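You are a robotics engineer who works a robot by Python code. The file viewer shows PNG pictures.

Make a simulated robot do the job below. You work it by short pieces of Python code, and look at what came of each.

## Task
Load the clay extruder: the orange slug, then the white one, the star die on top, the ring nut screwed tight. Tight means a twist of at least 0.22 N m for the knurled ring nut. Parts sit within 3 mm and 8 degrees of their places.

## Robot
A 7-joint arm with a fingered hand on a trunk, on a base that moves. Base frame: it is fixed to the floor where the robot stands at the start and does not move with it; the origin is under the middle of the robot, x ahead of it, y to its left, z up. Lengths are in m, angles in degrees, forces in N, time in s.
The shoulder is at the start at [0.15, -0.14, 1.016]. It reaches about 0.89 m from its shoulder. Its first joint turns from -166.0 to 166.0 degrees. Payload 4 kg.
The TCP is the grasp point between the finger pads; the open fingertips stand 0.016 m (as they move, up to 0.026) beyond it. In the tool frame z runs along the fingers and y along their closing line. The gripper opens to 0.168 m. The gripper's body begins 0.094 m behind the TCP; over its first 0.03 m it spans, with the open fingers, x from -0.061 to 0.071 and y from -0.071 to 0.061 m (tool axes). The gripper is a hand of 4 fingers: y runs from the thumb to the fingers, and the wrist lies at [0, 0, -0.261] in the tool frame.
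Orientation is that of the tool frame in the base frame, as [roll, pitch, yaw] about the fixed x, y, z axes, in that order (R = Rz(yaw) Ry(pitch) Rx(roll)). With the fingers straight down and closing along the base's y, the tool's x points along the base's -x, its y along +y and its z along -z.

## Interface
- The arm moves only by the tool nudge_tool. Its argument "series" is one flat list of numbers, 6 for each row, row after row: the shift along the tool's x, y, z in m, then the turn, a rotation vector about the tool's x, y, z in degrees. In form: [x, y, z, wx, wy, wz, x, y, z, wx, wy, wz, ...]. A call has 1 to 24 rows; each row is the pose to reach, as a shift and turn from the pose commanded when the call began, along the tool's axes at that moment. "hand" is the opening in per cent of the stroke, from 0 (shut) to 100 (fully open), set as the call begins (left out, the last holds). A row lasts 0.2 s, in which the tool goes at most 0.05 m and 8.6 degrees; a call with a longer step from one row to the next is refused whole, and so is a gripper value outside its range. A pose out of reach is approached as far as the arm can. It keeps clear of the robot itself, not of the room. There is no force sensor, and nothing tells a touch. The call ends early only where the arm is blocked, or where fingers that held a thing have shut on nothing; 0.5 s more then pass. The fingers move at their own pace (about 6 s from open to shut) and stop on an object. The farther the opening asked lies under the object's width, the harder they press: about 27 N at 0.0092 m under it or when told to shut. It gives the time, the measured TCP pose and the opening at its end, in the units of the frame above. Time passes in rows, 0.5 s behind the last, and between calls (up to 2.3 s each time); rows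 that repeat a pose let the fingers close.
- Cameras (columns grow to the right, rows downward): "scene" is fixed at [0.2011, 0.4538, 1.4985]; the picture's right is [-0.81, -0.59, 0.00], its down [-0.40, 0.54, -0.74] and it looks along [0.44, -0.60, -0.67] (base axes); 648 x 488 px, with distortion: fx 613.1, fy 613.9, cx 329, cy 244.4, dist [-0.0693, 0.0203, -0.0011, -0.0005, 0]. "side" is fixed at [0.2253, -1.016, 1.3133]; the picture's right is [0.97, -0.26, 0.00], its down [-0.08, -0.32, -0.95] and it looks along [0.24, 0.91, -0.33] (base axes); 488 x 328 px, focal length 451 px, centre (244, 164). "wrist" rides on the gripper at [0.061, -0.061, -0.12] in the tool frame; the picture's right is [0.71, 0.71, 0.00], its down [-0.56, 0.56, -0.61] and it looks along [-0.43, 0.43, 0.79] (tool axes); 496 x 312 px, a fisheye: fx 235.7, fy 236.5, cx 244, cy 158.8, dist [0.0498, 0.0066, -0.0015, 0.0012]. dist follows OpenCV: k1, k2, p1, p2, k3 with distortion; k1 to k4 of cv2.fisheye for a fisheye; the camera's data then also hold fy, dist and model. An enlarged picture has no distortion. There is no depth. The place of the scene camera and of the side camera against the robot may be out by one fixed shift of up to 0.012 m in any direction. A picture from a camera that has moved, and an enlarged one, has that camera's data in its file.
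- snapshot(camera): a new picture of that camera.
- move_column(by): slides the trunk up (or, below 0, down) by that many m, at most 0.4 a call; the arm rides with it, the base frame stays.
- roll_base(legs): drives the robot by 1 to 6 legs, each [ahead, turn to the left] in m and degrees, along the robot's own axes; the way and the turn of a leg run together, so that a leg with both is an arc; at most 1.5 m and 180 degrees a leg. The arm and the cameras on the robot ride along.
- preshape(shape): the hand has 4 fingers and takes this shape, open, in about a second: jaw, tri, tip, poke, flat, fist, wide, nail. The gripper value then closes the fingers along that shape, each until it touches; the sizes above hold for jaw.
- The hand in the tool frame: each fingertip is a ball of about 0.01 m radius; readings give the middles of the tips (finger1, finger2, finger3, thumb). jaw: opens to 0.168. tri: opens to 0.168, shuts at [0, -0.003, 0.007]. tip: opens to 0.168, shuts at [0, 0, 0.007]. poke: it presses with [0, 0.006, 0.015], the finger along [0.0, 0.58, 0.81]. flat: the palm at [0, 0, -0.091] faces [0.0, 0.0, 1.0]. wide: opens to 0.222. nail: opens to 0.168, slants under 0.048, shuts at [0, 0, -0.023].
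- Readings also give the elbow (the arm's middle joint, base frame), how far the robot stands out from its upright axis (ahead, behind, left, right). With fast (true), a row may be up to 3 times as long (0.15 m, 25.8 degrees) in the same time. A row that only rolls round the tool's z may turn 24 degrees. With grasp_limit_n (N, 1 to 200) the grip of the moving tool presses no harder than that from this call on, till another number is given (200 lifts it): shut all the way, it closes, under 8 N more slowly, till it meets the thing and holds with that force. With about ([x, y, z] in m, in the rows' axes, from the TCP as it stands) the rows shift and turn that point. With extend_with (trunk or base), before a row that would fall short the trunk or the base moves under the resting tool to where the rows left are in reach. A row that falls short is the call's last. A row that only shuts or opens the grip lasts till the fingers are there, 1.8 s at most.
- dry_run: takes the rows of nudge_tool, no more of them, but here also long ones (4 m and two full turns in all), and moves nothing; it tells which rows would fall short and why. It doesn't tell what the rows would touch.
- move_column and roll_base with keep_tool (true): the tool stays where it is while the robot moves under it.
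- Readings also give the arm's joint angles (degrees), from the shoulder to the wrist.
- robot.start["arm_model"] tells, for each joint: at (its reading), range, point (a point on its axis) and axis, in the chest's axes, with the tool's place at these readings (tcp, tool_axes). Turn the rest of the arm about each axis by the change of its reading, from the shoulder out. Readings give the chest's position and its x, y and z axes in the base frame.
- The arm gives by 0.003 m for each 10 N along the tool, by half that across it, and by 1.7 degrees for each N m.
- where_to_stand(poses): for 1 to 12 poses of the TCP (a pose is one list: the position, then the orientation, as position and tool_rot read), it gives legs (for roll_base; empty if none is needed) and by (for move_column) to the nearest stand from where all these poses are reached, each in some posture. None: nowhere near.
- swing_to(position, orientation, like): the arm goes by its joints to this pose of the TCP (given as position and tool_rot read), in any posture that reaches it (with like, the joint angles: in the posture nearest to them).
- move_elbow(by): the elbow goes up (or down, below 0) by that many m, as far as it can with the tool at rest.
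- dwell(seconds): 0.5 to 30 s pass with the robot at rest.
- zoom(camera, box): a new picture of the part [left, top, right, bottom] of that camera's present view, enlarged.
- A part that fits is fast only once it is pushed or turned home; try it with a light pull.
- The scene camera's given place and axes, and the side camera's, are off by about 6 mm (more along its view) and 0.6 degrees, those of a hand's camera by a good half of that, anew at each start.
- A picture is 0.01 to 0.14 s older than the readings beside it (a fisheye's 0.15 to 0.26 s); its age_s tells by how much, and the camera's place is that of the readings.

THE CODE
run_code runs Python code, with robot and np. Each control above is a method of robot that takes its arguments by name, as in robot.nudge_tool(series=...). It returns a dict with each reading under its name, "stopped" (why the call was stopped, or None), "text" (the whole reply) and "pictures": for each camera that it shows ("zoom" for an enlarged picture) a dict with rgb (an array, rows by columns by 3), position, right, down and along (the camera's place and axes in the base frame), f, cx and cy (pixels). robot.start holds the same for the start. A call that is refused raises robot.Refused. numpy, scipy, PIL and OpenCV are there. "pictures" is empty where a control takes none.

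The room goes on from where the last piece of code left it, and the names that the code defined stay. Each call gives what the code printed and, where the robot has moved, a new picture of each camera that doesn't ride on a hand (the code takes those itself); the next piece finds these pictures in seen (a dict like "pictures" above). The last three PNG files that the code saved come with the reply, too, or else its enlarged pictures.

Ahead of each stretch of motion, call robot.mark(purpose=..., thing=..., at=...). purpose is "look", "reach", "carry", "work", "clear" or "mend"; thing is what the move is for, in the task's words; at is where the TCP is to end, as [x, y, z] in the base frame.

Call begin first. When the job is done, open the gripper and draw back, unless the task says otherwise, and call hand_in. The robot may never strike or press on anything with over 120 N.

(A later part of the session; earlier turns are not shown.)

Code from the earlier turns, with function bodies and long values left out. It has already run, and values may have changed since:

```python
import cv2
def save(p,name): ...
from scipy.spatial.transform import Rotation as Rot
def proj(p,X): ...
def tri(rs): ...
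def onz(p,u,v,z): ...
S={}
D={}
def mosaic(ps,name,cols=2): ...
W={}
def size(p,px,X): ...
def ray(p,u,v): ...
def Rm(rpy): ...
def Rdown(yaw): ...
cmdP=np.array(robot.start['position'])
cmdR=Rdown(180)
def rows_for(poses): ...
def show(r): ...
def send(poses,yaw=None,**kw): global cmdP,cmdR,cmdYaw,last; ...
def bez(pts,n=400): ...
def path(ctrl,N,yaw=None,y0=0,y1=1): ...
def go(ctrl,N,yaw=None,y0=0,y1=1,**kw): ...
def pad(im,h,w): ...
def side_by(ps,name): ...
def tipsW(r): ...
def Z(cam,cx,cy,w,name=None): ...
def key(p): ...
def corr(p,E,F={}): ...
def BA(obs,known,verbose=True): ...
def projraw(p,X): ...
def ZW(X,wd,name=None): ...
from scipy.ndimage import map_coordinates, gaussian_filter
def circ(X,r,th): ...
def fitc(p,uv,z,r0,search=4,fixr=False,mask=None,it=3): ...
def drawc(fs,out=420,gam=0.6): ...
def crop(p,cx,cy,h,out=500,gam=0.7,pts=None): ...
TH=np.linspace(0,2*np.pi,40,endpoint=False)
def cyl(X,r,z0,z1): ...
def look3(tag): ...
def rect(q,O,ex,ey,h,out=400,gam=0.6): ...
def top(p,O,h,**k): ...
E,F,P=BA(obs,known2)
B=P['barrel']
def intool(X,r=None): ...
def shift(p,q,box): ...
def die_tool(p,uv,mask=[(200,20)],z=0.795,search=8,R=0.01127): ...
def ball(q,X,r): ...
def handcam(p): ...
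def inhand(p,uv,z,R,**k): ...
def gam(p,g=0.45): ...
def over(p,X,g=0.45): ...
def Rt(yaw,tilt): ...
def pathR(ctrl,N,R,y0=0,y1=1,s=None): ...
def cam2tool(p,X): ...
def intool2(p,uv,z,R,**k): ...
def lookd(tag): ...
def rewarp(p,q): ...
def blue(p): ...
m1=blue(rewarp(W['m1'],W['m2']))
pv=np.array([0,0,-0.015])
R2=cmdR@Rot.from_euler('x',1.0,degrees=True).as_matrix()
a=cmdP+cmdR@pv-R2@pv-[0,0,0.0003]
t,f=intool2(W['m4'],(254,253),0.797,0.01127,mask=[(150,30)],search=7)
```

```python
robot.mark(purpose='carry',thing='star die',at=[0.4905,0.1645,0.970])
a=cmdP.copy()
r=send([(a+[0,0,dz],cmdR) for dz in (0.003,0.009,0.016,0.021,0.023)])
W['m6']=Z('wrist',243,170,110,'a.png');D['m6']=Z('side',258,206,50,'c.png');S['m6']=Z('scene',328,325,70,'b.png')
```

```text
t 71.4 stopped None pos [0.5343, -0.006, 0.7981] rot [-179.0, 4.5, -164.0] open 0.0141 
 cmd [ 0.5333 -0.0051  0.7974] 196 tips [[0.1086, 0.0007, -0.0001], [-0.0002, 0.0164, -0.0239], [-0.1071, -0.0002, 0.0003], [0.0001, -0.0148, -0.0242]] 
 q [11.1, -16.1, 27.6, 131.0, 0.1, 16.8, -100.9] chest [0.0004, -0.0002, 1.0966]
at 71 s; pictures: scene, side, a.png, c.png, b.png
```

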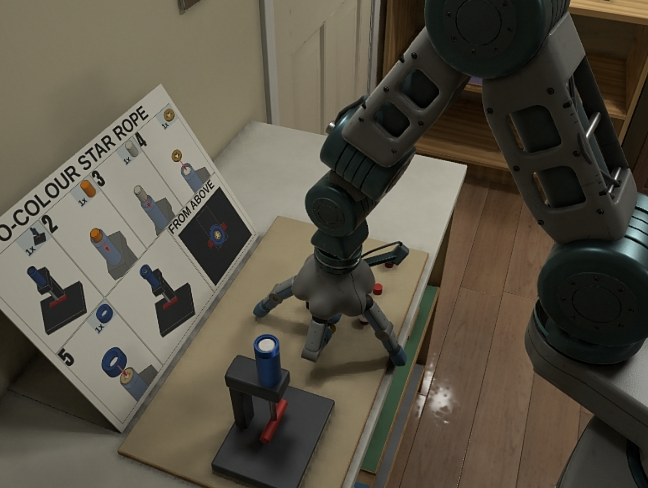

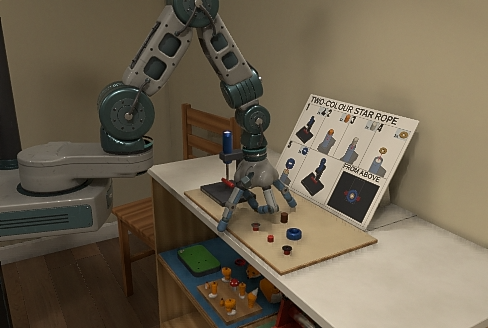

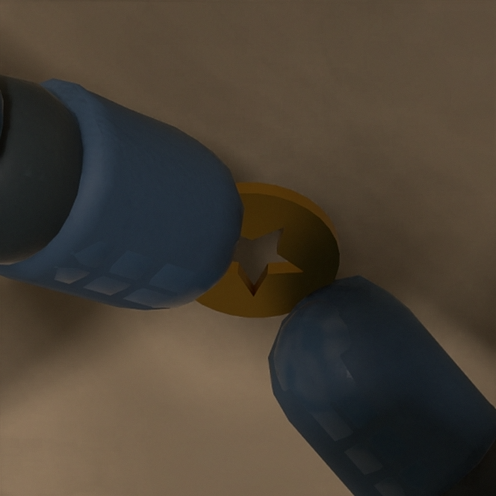

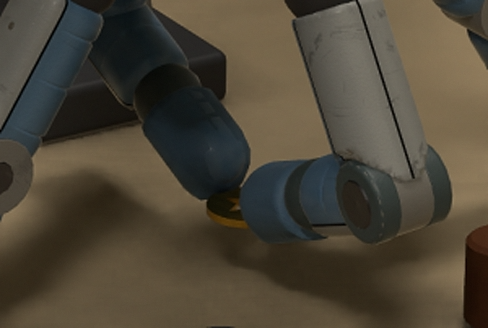

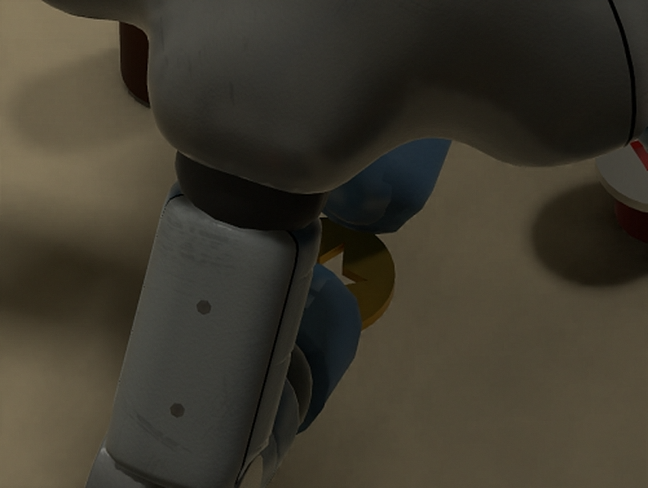

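```python
Rz=lambda a:Rot.from_euler('z',a,degrees=True).as_matrix()
R2=Rz(5)@cmdR
tg=np.array([0.4886,0.1643,0.976])
N=24;t=np.arange(1,N+1)/N;s=10*t**3-15*t**4+6*t**5;s=1-(1-s)**1.3
ps=pathR([cmdP+[0,0,0.15],cmdP+[0,0,0.25],[0.51,0.08,1.04],tg+[0,0,0.06],tg],N,R2,s=s)
print(np.array([p[0] for p in ps]).round(3))
print(robot.dry_run(series=rows_for(ps))['text'])
r=send(ps,yaw=201)
def lookb(tag):
    W[tag]=Z('wrist',243,165,83,'a.png');S[tag]=Z('scene',266,342,70,'b.png');D[tag]=Z('side',228,128,50,'c.png')
lookb('p1')
```

```text
[[ 5.330e-01 -5.000e-03  7.980e-01]
 [ 5.330e-01 -5.000e-03  8.000e-01]
 [ 5.330e-01 -5.000e-03  8.050e-01]
 [ 5.330e-01 -5.000e-03  8.150e-01]
 [ 5.330e-01 -5.000e-03  8.290e-01]
 [ 5.330e-01 -5.000e-03  8.480e-01]
 [ 5.330e-01 -4.000e-03  8.710e-01]
 [ 5.330e-01 -3.000e-03  8.980e-01]
 [ 5.320e-01  1.000e-03  9.280e-01]
 [ 5.300e-01  8.000e-03  9.590e-01]
 [ 5.260e-01  2.100e-02  9.880e-01]
 [ 5.210e-01  4.300e-02  1.011e+00]
 [ 5.130e-01  6.900e-02  1.024e+00]
 [ 5.060e-01  9.600e-02  1.027e+00]
 [ 5.000e-01  1.200e-01  1.024e+00]
 [ 4.950e-01  1.390e-01  1.016e+00]
 [ 4.920e-01  1.530e-01  1.006e+00]
 [ 4.900e-01  1.600e-01  9.950e-01]
 [ 4.890e-01  1.630e-01  9.870e-01]
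 [ 4.890e-01  1.640e-01  9.810e-01]
 [ 4.890e-01  1.640e-01  9.780e-01]
 [ 4.890e-01  1.640e-01  9.760e-01]
 [ 4.890e-01  1.640e-01  9.760e-01]
 [ 4.890e-01  1.640e-01  9.760e-01]]
every row is in reach
fingertips at the last pose, as now bent (base frame): [[0.387, 0.125, 0.968], [0.481, 0.179, 1.0], [0.588, 0.202, 0.985], [0.492, 0.149, 1.001]]
t 76.5 stopped None pos [0.4882, 0.1656, 0.9763] rot [-179.3, 4.4, -159.0] open 0.0145 
 cmd [0.4886 0.1643 0.976 ] 201 tips [[0.1029, -0.0007, 0.0021], [-0.0002, 0.0164, -0.0239], [-0.1032, 0.0006, 0.0019], [0.0001, -0.0148, -0.0242]] 
 q [-9.2, -20.2, -3.8, 126.2, 2.4, 53.3, -83.6] chest [0.0004, -0.0001, 1.0967]
at 77 s; pictures: scene, side, a.png, b.png, c.png
```

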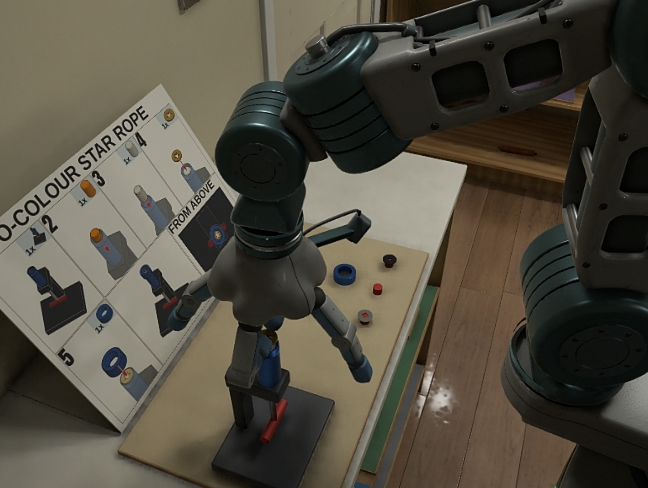

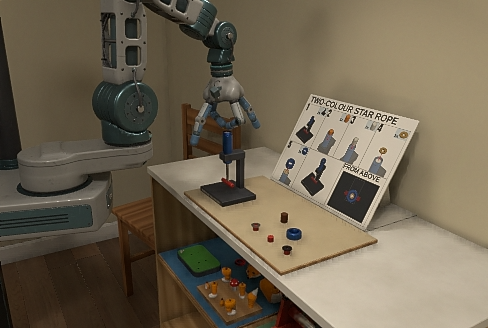

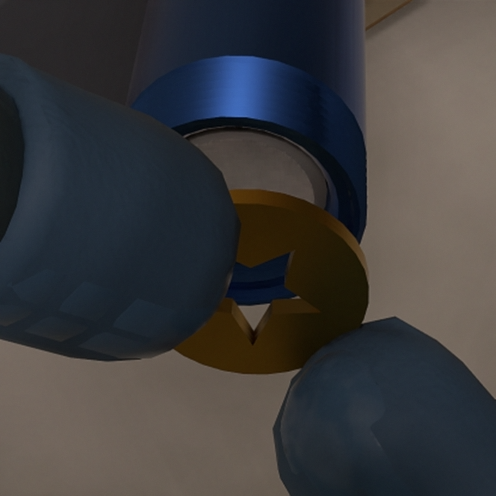

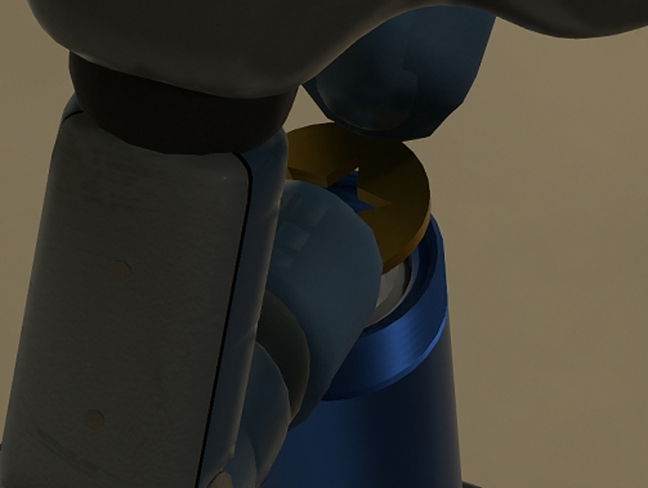

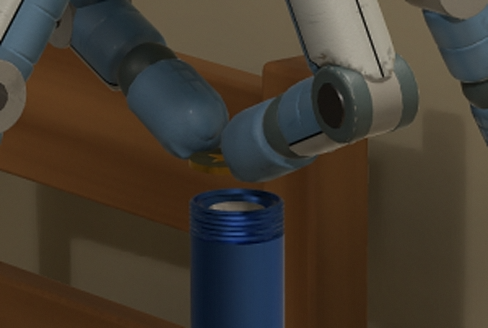

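```python
for k in ('b1','h10','h7b'):
    q=corr(W[k],E,F);print(k,'rim pred',proj(q,B).round(1))
    for dz in (0.0085,0.009,0.0095):
        f=fitc(q,proj(q,B-[0,0,dz])[0],B[2]-dz,0.0133,search=6,fixr=True,mask=[(55,135)]);print('  ',dz,(f['X']-B).round(4),round(f['med'],2))
qs=corr(S['p1'],E);qw=corr(W['p1'],E)
f1=fitc(qs,(333,195),B[2]+0.012,0.01127,search=8,fixr=True,mask=[(-15,40),(90,115)]);print('die scene',(f1['X']-B).round(4),f1['uv'],f1['med'])
f2=fitc(qw,(256,288),B[2]+0.012,0.01127,search=5,mask=[(-10,95),(228,285)]);print('die wrist',(f2['X']-B).round(4),f2['uv'],f2['r'],f2['med'])
f3=fitc(qw,(247,155),B[2]-0.009,0.0133,search=8,fixr=True,mask=[(10,145)]);print('thread',(f3['X']-B).round(4),f3['uv'],f3['med'])
f4=fitc(qw,(245,208),B[2],0.0129,search=5,fixr=True,mask=[(-15,10),(60,120),(265,290)]);print('rim',(f4['X']-B).round(4),f4['uv'],f4['med'])
mosaic([drawc(f,gam=0.45,out=500) for f in (f1,f2,f3,f4)],'a.png')
```

```text
b1 rim pred [[250.7 283.2]]
   0.0085 [ 0.     -0.0004 -0.0085] 0.56
   0.009 [ 0.0001 -0.0003 -0.009 ] 0.47
   0.0095 [ 0.0002 -0.0001 -0.0095] 0.57
h10 rim pred [[238.4 238.2]]
   0.0085 [ 0.      0.     -0.0085] 0.18
   0.009 [ 0.0002  0.0002 -0.009 ] 0.11
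   0.0095 [ 0.0004  0.0004 -0.0095] 0.19
h7b rim pred [[247.2 247.7]]
   0.0085 [-0.0003 -0.0007 -0.0085] 0.15
   0.009 [-0.0001 -0.0005 -0.009 ] 0.2
   0.0095 [ 0.     -0.0003 -0.0095] 0.16
die scene [-0.0018  0.0005  0.012 ] [330.381572  199.3455285] 0.13394736351986777
die wrist [ 0.0001 -0.0007  0.012 ] [232.60927809 284.47956896] 0.013077978700792485 0.7874990310029317
thread [ 0.0011  0.0002 -0.009 ] [241.93992811 158.67011772] 0.16264715729622634
rim [ 0.0003 -0.0003  0.    ] [240.91422937 207.43628613] 0.6978166716417029
at 77 s; pictures: a.png
```

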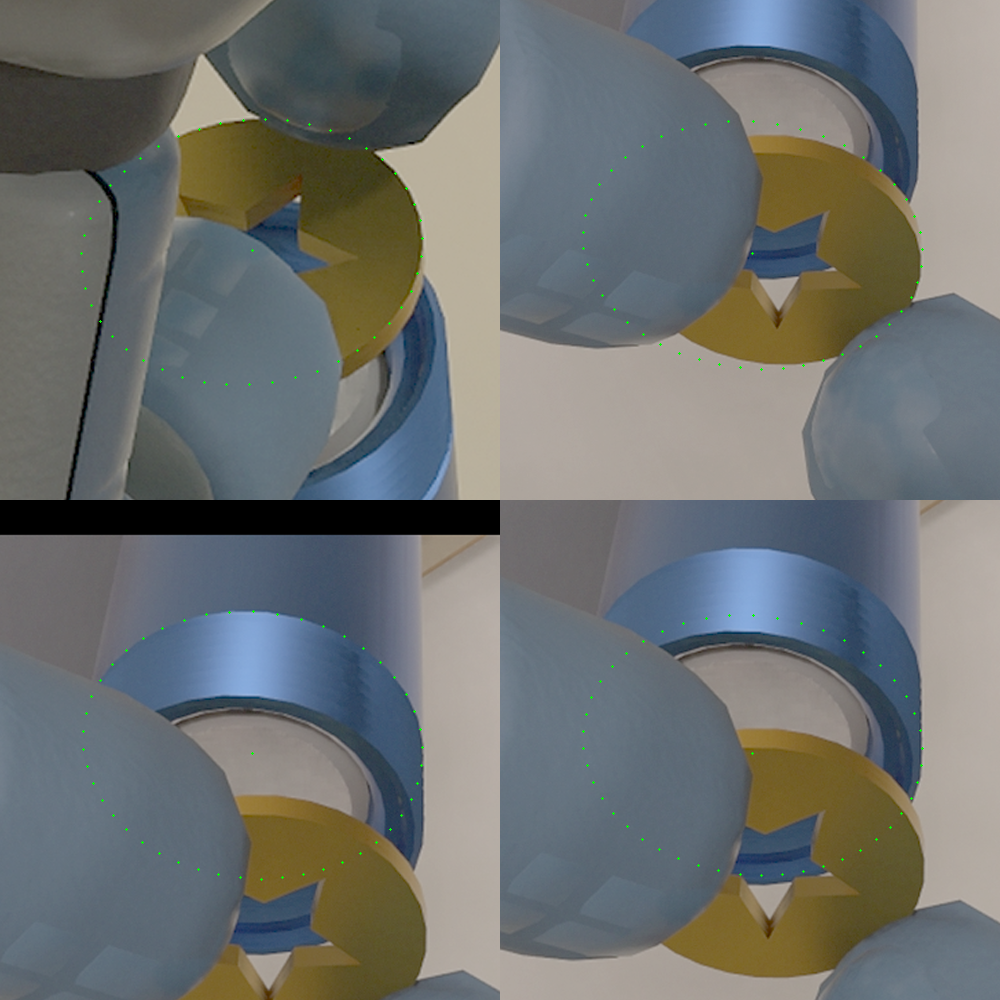

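```python
def dieoff(tag,uvs,uvw,uvrim,dz):
    qs=corr(S[tag],E);qw=corr(W[tag],E)
    f4=fitc(qw,uvrim,B[2],0.0129,search=4,fixr=True,mask=[(60,120),(265,290)] if dz>0.008 else [(50,120)])
    f3=fitc(qw,proj(qw,f4['X']-[0,0,0.0087])[0],B[2]-0.0087,0.0133,search=8,fixr=True,mask=[(10,140)]);print('thread',(f3['X']-B).round(4),f3['uv'].round(1),round(f3['med'],2),'rim',(f4['X']-B).round(4),round(f4['med'],2))
    qw=dict(qw);qw['position']=qw['position']-np.r_[(f3['X']-B)[:2],0]
    f1=fitc(qs,uvs,B[2]+dz,0.01127,search=8,fixr=True,mask=[(-15,40),(90,115)])
    f2=fitc(qw,uvw,B[2]+dz,0.01127,search=5,fixr=True,mask=[(-18,8),(228,288)])
    X,e=tri([ray(qs,*f1['uv']),ray(qw,*f2['uv'])]);print('die-B',(X-B).round(4),np.round(e,5),f1['uv'].round(1),f2['uv'].round(1),round(f1['med'],2),round(f2['med'],2))
    qd=corr(D[tag],E);c=proj(qd,B+[0,0,0.004])[0]
    mosaic([drawc(f,gam=0.45,out=500) for f in (f1,f2,f3)]+[crop(D[tag],c[0],c[1],70,pts=proj(qd,np.r_[cyl(X,0.01127,0,-0.002),circ(B,0.0129,TH)]))],'a.png')
    return X
Xd=dieoff('p1',(330,199),(254,290),(243,214),0.012)
```

```text
thread [ 0.001   0.0001 -0.0087] [241.8 158.9] 0.17 rim [-0.0002  0.0011  0.    ] 1.05
die-B [-0.0021  0.0007  0.0123] [4.e-05 4.e-05] [330.4 199.4] [250.7 293.8] 0.14 0.18
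at 77 s; pictures: a.png
```

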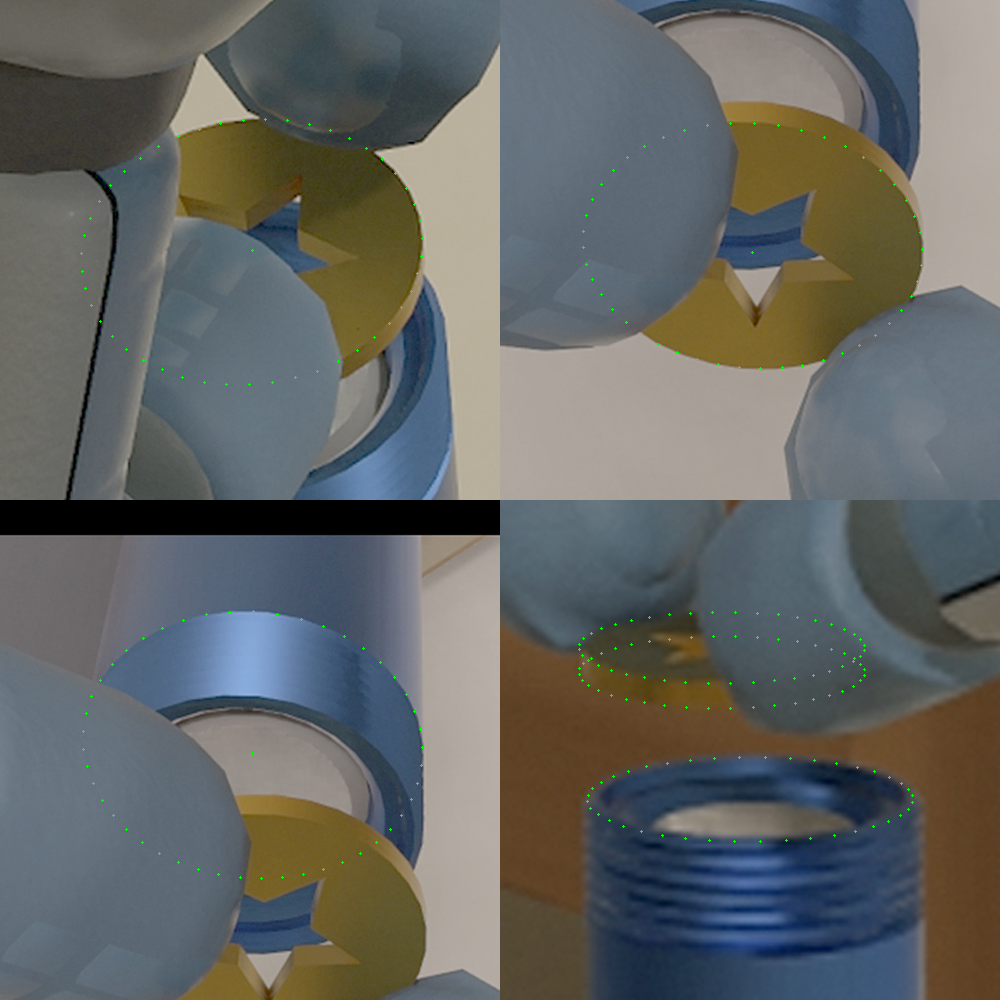

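```python
a=cmdP.copy();dl=np.array([0.002,-0.0007,-0.009])
r=send([(a+dl*s,cmdR) for s in (0.2,0.55,0.85,0.97,0.997,1)])
lookb('p2');side_by([W['p2'],S['p2']],'b.png')
qs=corr(S['p2'],E);Xd=dieoff('p2',proj(qs,B+[0,0,0.0033])[0],(251,294),(250,270),0.0033)
```

```text
t 77.8 stopped None pos [0.4923, 0.1633, 0.9668] rot [-179.2, 4.3, -159.0] open 0.0145 
 cmd [0.4906 0.1636 0.967 ] 201 tips [[0.1029, -0.0007, 0.0021], [-0.0002, 0.0164, -0.0239], [-0.1032, 0.0006, 0.0019], [0.0001, -0.0148, -0.0242]] 
 q [-9.0, -20.1, -2.4, 126.7, 2.3, 51.5, -83.8] chest [0.0004, -0.0, 1.0967]
thread [ 0.0003 -0.0005 -0.0087] [263.8 215. ] 0.18 rim [ 0.     -0.0009  0.    ] 0.23
die-B [ 0.0006 -0.0003  0.003 ] [5.e-05 5.e-05] [324.  234.4] [251.2 293.4] 0.26 0.21
at 78 s; pictures: scene, side, c.png, b.png, a.png
```

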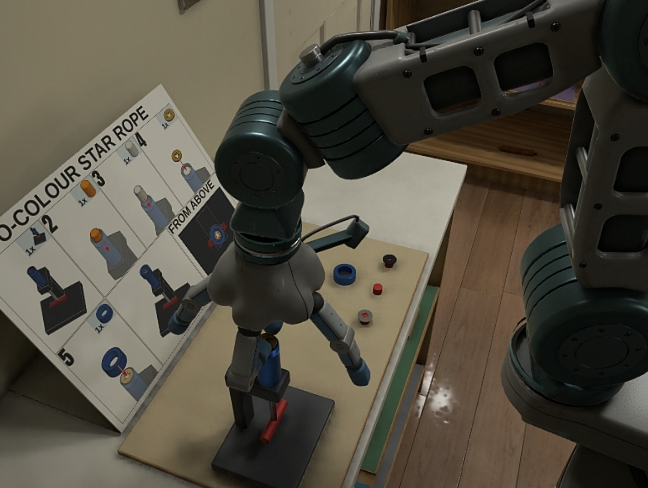

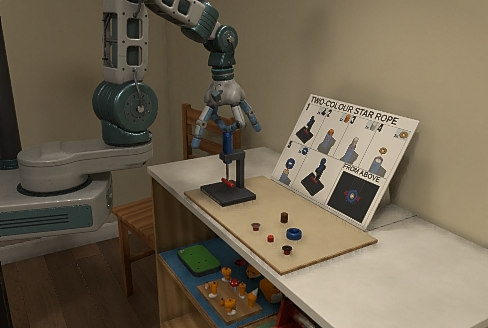

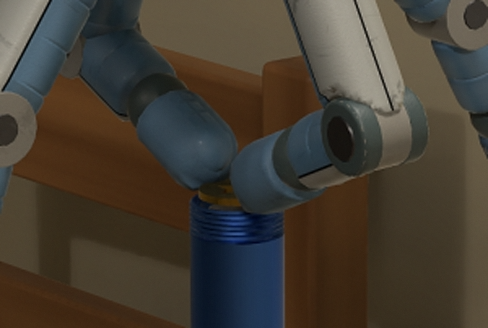

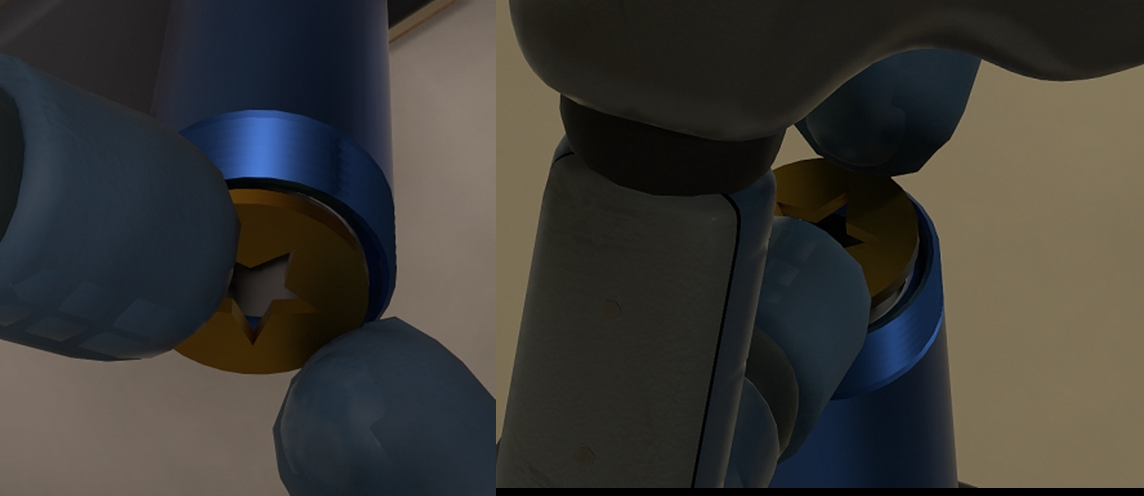

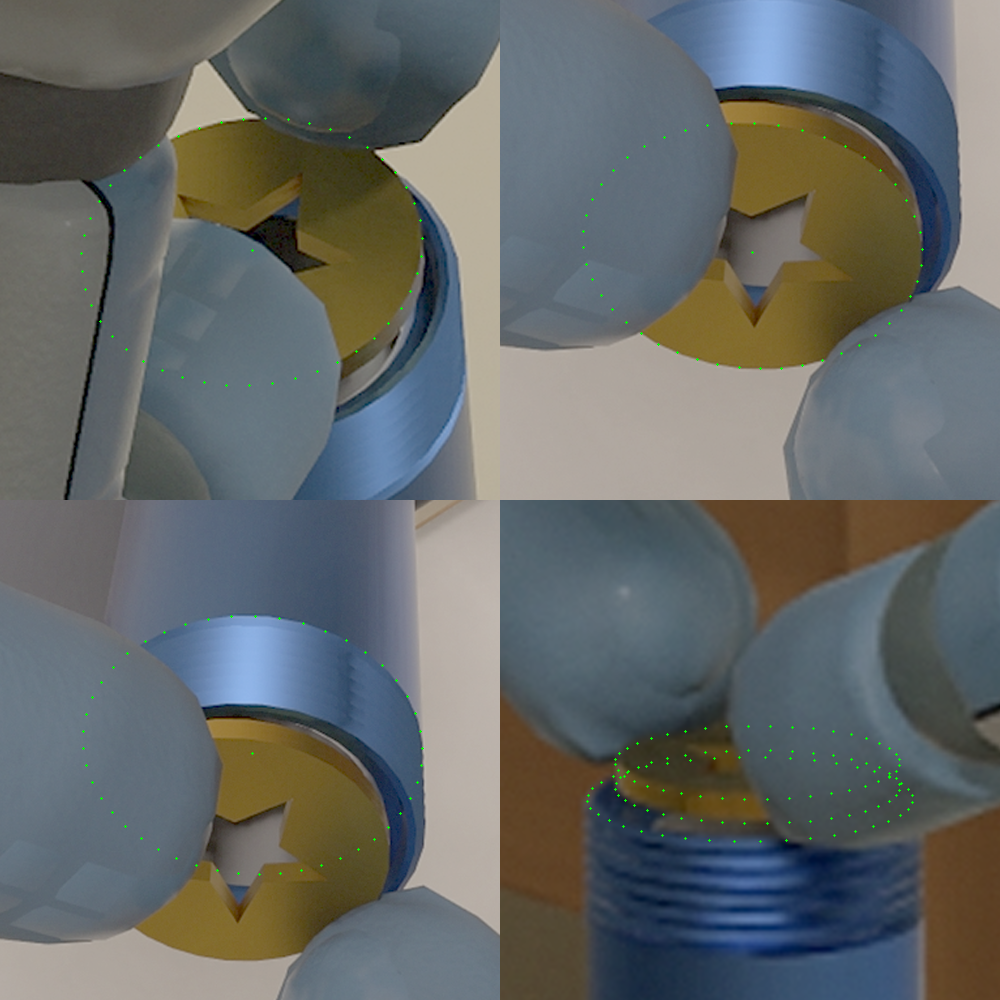

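```python
a=cmdP.copy();dl=np.array([-0.00045,0.0002,-0.0009])
r=send([(a+dl*s,cmdR) for s in (0.6,0.95,1)])
lookb('p3');side_by([W['p3'],S['p3']],'b.png')
qs=corr(S['p3'],E);Xd=dieoff('p3',proj(qs,B+[0,0,0.0022])[0],(251,294),(252,278),0.0022)
```

```text
t 78.5 stopped None pos [0.4917, 0.1628, 0.9665] rot [-179.2, 4.5, -159.0] open 0.0145 
 cmd [0.4902 0.1638 0.9661] 201 tips [[0.1029, -0.0007, 0.0021], [-0.0002, 0.0164, -0.0239], [-0.1032, 0.0006, 0.0019], [0.0001, -0.0148, -0.0242]] 
 q [-8.9, -20.1, -2.5, 126.9, 2.3, 51.3, -83.7] chest [0.0004, -0.0001, 1.0967]
thread [ 0.0001  0.0001 -0.0087] [256.6 219.9] 0.18 rim [-0.0001 -0.0003  0.    ] 0.54
die-B [-0.0004 -0.0003  0.0028] [0. 0.] [330.4 239.8] [252.1 294.9] 0.33 0.36
at 79 s; pictures: scene, side, c.png, b.png, a.png
```

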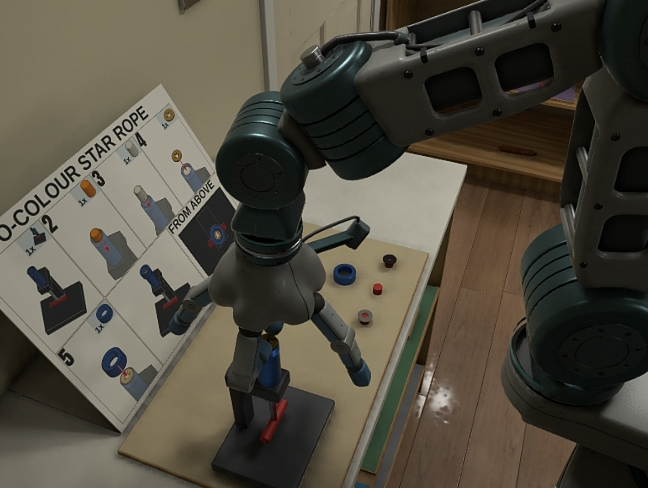

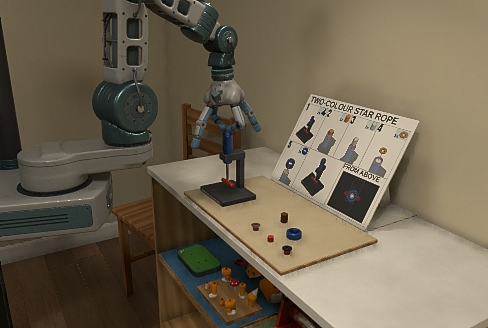

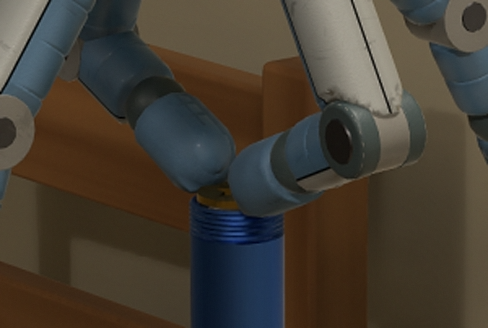

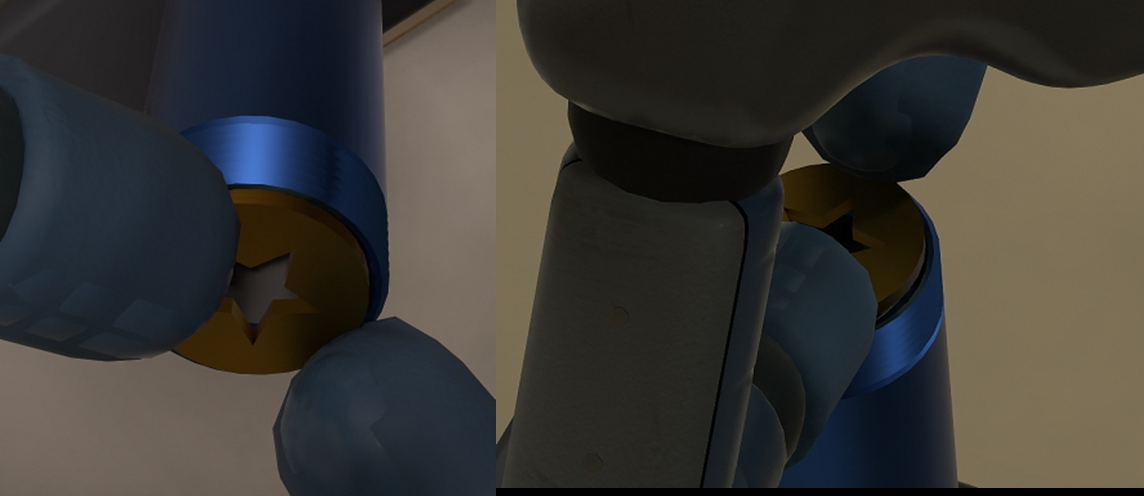

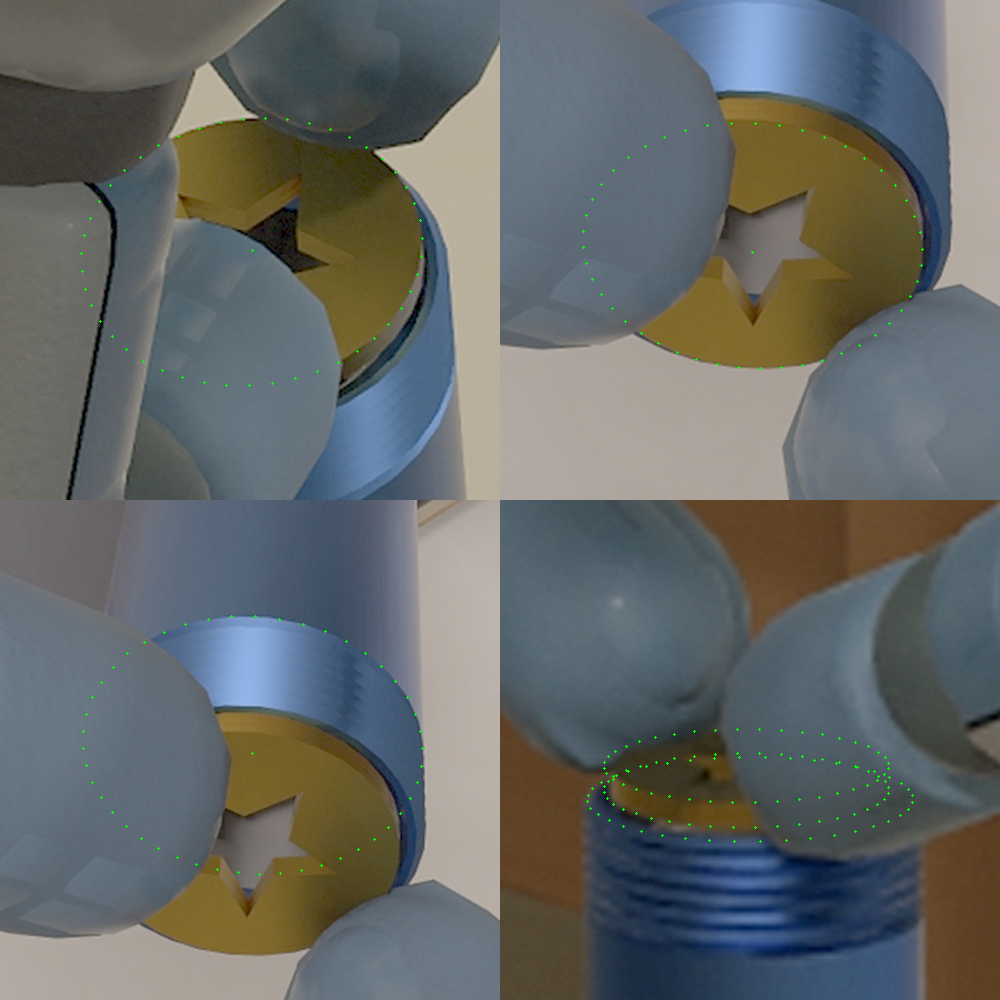

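```python
a=cmdP.copy()
r=send([(a+d,cmdR) for d in ([0.0001,0.0004,-0.0002],[0.0001,0.0004,-0.0006],[0.0001,0.0004,-0.0007])])
lookb('p4');side_by([W['p4'],S['p4']],'b.png')
qs=corr(S['p4'],E);Xd=dieoff('p4',proj(qs,B+[0,0,0.0016])[0],(251,294),(252,282),0.0016)
```

```text
t 79.2 stopped None pos [0.4902, 0.1644, 0.9665] rot [-179.2, 4.5, -159.0] open 0.0146 
 cmd [0.4902 0.1642 0.9654] 201 tips [[0.1029, -0.0007, 0.0021], [-0.0002, 0.0164, -0.0239], [-0.1032, 0.0006, 0.0019], [0.0005, -0.0161, -0.0242]] 
 q [-9.1, -20.2, -2.4, 127.0, 2.3, 51.1, -83.6] chest [0.0003, -0.0001, 1.0967]
thread [-0.0014 -0.0007 -0.0087] [255.  216.1] 0.35 rim [-0.0011  0.      0.    ] 0.13
die-B [-0.0002  0.0003  0.0021] [4.e-05 4.e-05] [326.4 246.5] [250.9 292.8] 0.61 0.16
at 79 s; pictures: scene, side, c.png, b.png, a.png
```

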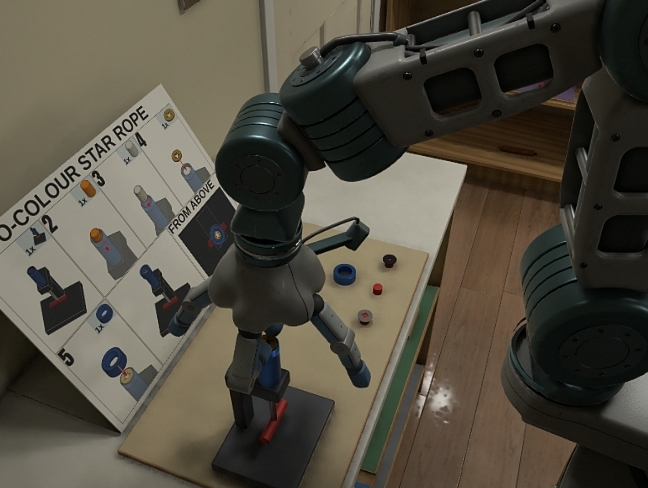

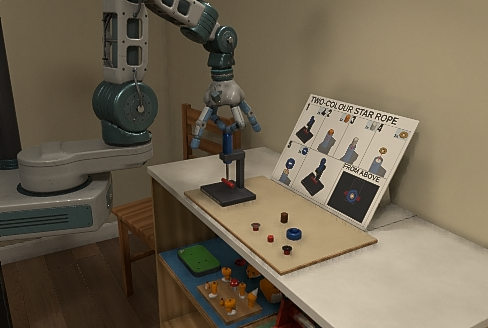

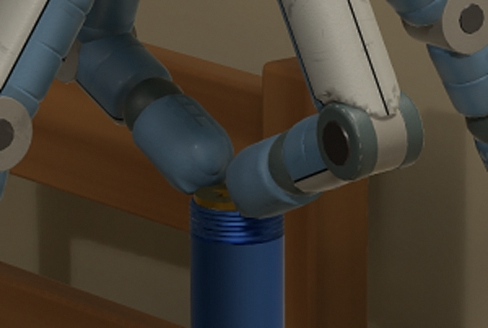

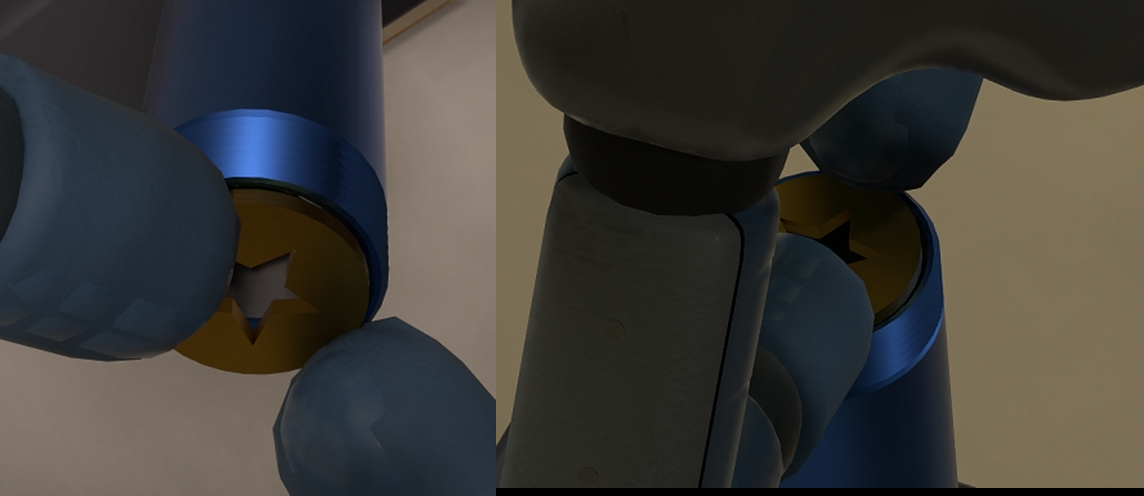

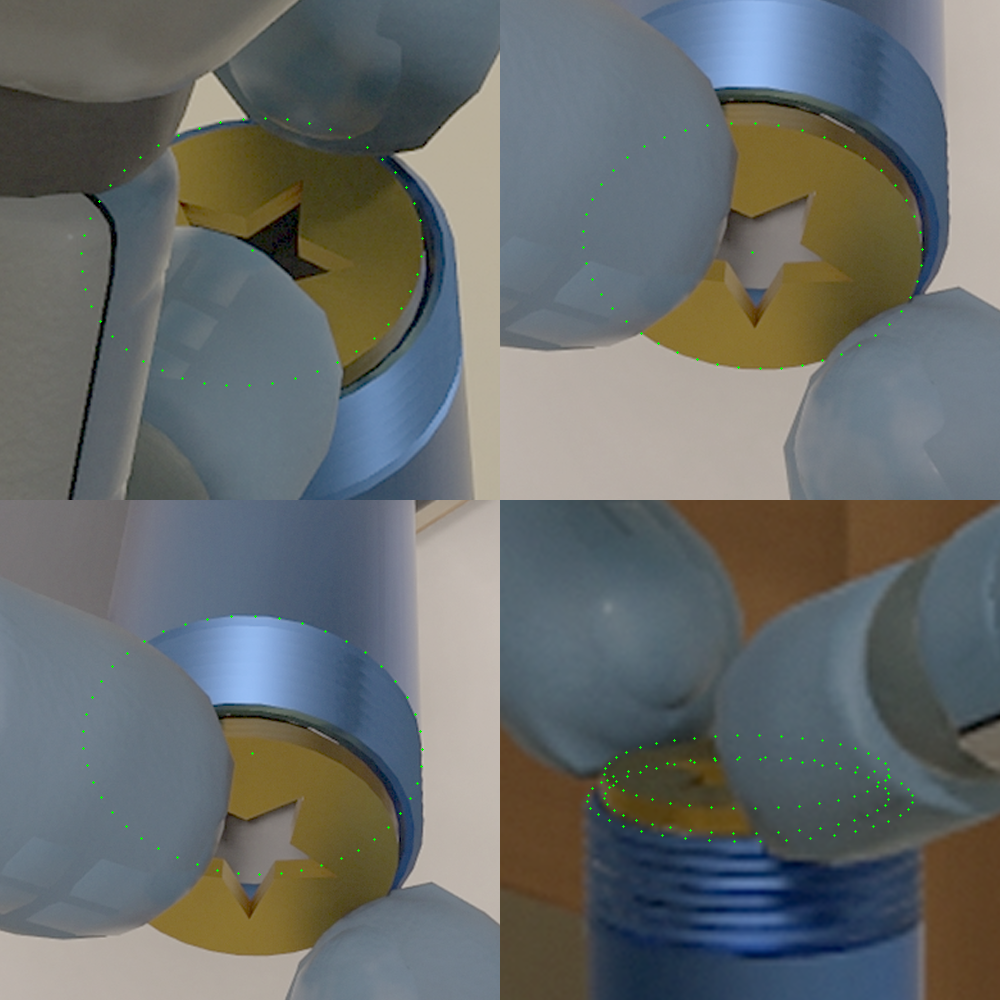

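```python
robot.mark(purpose='clear',thing='star die',at=list(cmdP))
r=send([(cmdP,cmdR)],hand=20)
lookb('p5')
```

```text
t 80.5 stopped None pos [0.4902, 0.1643, 0.9663] rot [-179.2, 4.5, -159.0] open 0.0339 
 cmd [0.4902 0.1642 0.9654] 201 tips [[0.1229, 0.0003, -0.0117], [0.0, 0.0255, -0.0229], [-0.1243, 0.0002, -0.013], [0.0004, -0.027, -0.0249]] 
 q [-9.1, -20.2, -2.4, 127.1, 2.3, 51.1, -83.6] chest [0.0003, -0.0001, 1.0967]
at 81 s; pictures: scene, side, a.png, b.png, c.png
```

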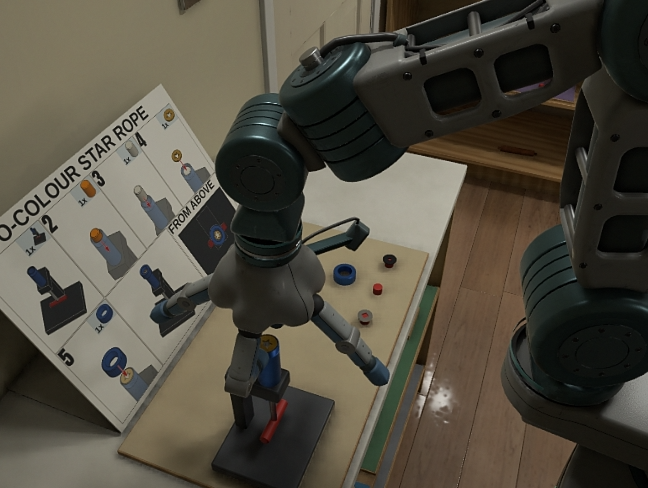

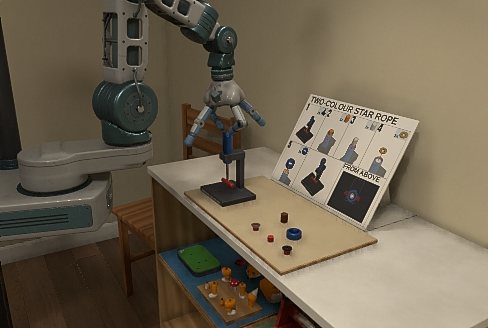

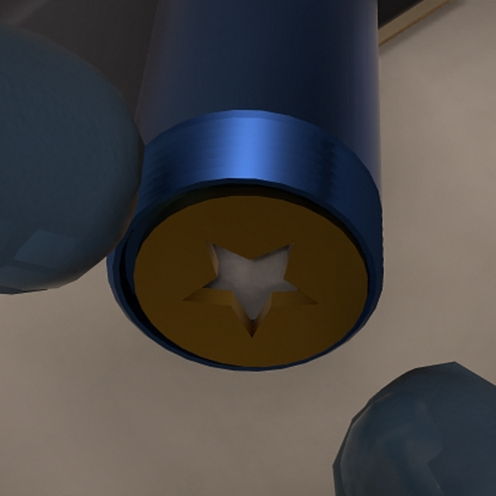

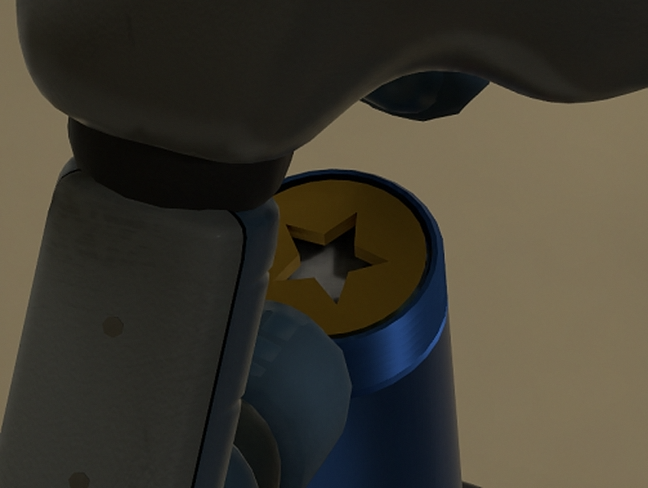

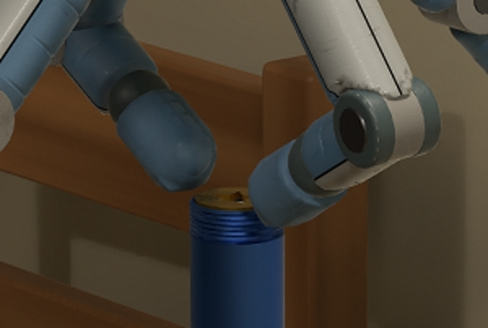

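```python
robot.mark(purpose='clear',thing='star die',at=[0.497,0.145,1.025])
r=send(pathR([cmdP+[0,0,0.045],[0.497,0.145,1.025]],6,Rdown(205),y0=0.3),yaw=205)
robot.mark(purpose='reach',thing='ring nut',at=[0.5874,-0.1203,0.807])
r=robot.preshape(shape='jaw');show(r)
tg=np.array([0.5874,-0.1203,0.813])
N=22;t=np.arange(1,N+1)/N;s=(1-np.cos(np.pi*t))/2;s=1-(1-s)**1.25
ps=pathR([[0.52,0.06,1.06],[0.5874,-0.1203,1.04],[0.5874,-0.1203,0.95],tg],N,Rdown(225),s=s,y1=0.8)
r=send(ps,yaw=225,hand=31,grasp_limit_n=15)
W['k1']=Z('wrist',243,140,130,'a.png');S['k1']=Z('scene',266,350,50,'b.png');D['k1']=Z('side',293,225,70);side_by([D['k1'],Z('side',228,134,25)],'c.png')
```

```text
t 82.1 stopped None pos [0.4978, 0.1441, 1.0256] rot [179.9, 0.2, -155.3] open 0.0339 
 cmd [0.497 0.145 1.025] 205 tips [[0.1242, -0.0001, -0.0126], [0.0, 0.0255, -0.0229], [-0.124, -0.0003, -0.0137], [0.0004, -0.027, -0.0249]] 
 q [-6.0, -18.9, -3.5, 115.5, -0.2, 67.8, -89.6] chest [0.0004, -0.0002, 1.0967]
t 83.0 stopped None pos [0.4976, 0.1442, 1.0253] rot [-180.0, 0.2, -155.3] open 0.1668 
 cmd [0.497 0.145 1.025] 205 tips [[0.0949, -0.0006, 0.0062], [-0.0006, 0.0916, 0.0067], [-0.0946, 0.0003, 0.0063], [-0.0007, -0.0922, 0.0077]] 
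 q [-6.0, -19.0, -3.5, 115.5, -0.1, 67.7, -89.6] chest [0.0003, -0.0001, 1.0967]
t 87.7 stopped None pos [0.5868, -0.1195, 0.8146] rot [-179.9, 0.1, -135.2] open 0.0518 
 cmd [ 0.5874 -0.1203  0.813 ] 225 tips [[0.0362, 0.0001, 0.0065], [0.0008, 0.0351, 0.0068], [-0.0367, 0.0007, 0.0066], [0.0005, -0.0353, 0.0071]] 
 q [23.7, -15.5, 36.0, 108.6, -0.1, 35.3, -143.0] chest [0.0004, -0.0003, 1.0967]
at 88 s; pictures: scene, side, a.png, b.png, c.png
```

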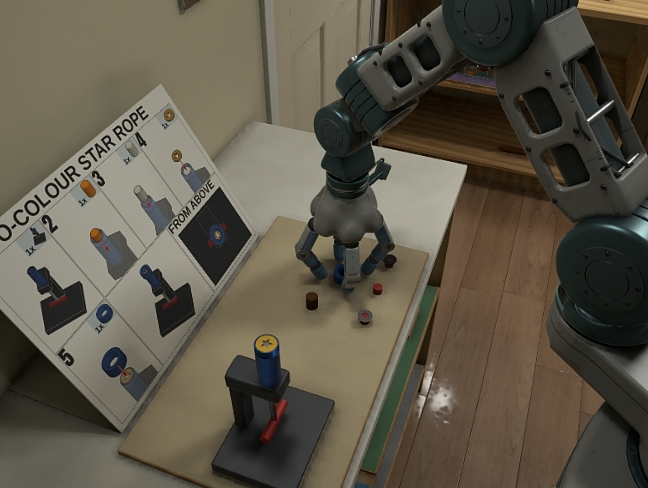

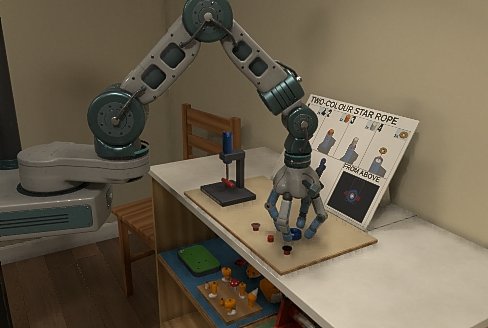

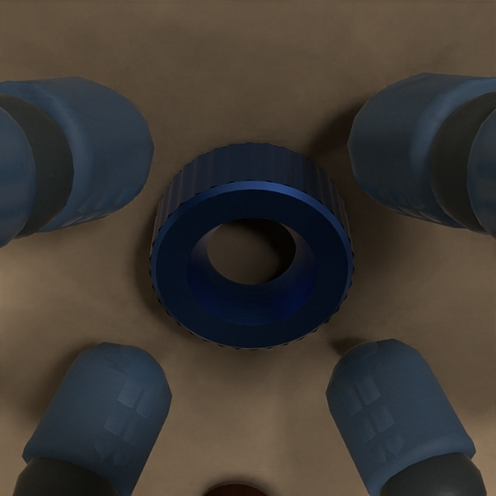

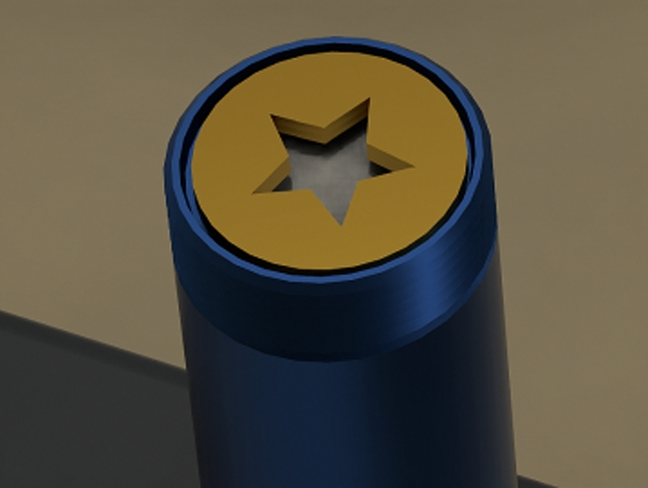

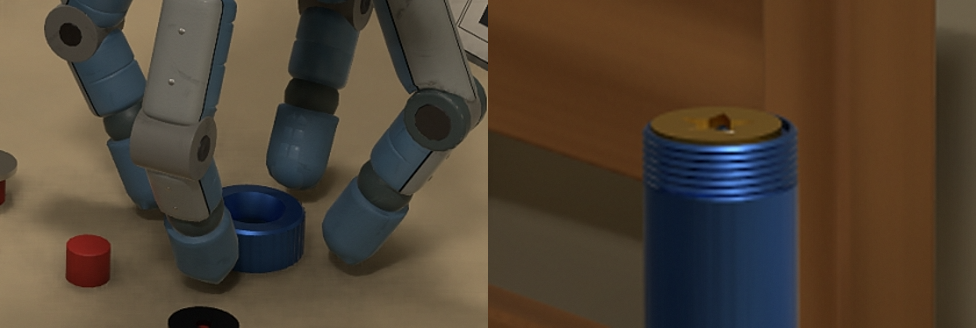

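```python
fn=fitc(corr(S['w'],E),(502,299),P['nut'][2],0.0114,search=3);print('funnel r',fn['r'],fn['X'],fn['med'])
t,f=intool2(W['k1'],(252,270),0.810,fn['r'],search=4);print(t.round(4),f['med'],f['r'],cam2tool(W['k1'],f['X']).round(4))
print(intool(onz(corr(W['k1'],E),*f['uv'],P['nut'][2])).round(4))
Dk=Z('side',228,134,25)
f1=fitc(corr(S['k1'],E),(330,159),B[2],0.01127,search=4);f2=fitc(corr(Dk,E),(229,124),B[2],0.01127,search=3,fixr=True)
X,e=tri([ray(corr(S['k1'],E),*f1['uv']),ray(corr(Dk,E),*f2['uv'])]);print('die',(X-B).round(4),e)
side_by([drawc(fn),drawc(f,gam=0.45),top(S['k1'],B,0.016)],'a.png')
```

```text
funnel r 0.011454195476963335 [ 0.58768437 -0.11977593  0.80829491] 0.11399411566765195
[ 0.0021 -0.002   0.0026] 0.19674206425969365 0.011426880849088952 [ 0.0022 -0.0021  0.0023]
[ 0.0009 -0.0029  0.0063]
die [-0.0003  0.0003  0.0005] [np.float64(0.00012600793596246048), np.float64(0.00012600793596240654)]
at 88 s; pictures: a.png
```

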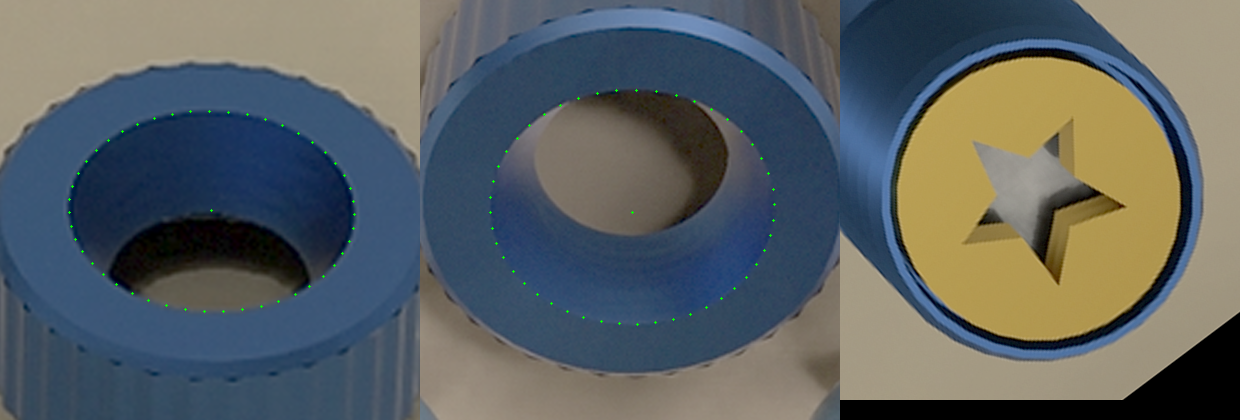

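```python
a=cmdP+cmdR@np.array([0.0016,-0.0018,0.0055]);a0=cmdP.copy()
r=send([(a0+(a-a0)*0.7,cmdR),(a,cmdR)],hand=26)
r=send([(cmdP,cmdR)],hand=0,grasp_limit_n=15)
W['k2']=Z('wrist',243,140,130,'a.png');Z('side',293,225,70,'b.png')
t,f=intool2(W['k2'],(251,300),0.809,fn['r'],search=10);print(t.round(4),f['med'],f['uv'])
```

```text
t 88.6 stopped None pos [0.5866, -0.1242, 0.8077] rot [-179.8, 0.1, -135.2] open 0.0445 
 cmd [ 0.5875 -0.1227  0.8075] 225 tips [[0.0243, -0.0012, 0.004], [0.0, 0.024, 0.0045], [-0.0252, 0.0006, 0.0035], [0.0004, -0.026, 0.0041]] 
 q [23.9, -15.4, 37.1, 108.2, -0.1, 34.5, -143.3] chest [0.0004, -0.0002, 1.0967]
t 89.3 stopped None pos [0.5865, -0.1241, 0.8078] rot [-179.8, 0.1, -135.2] open 0.0419 
 cmd [ 0.5875 -0.1227  0.8075] 225 tips [[0.0243, -0.0012, 0.004], [0.0001, 0.0225, 0.0035], [-0.0235, 0.0002, 0.0042], [0.0004, -0.026, 0.0041]] 
 q [23.9, -15.4, 37.1, 108.2, -0.1, 34.5, -143.3] chest [0.0004, -0.0002, 1.0967]
[ 0.0006 -0.0027 -0.0044] 0.20199937343765348 [242.76969434 300.26389621]
at 89 s; pictures: scene, side, a.png, b.png
```

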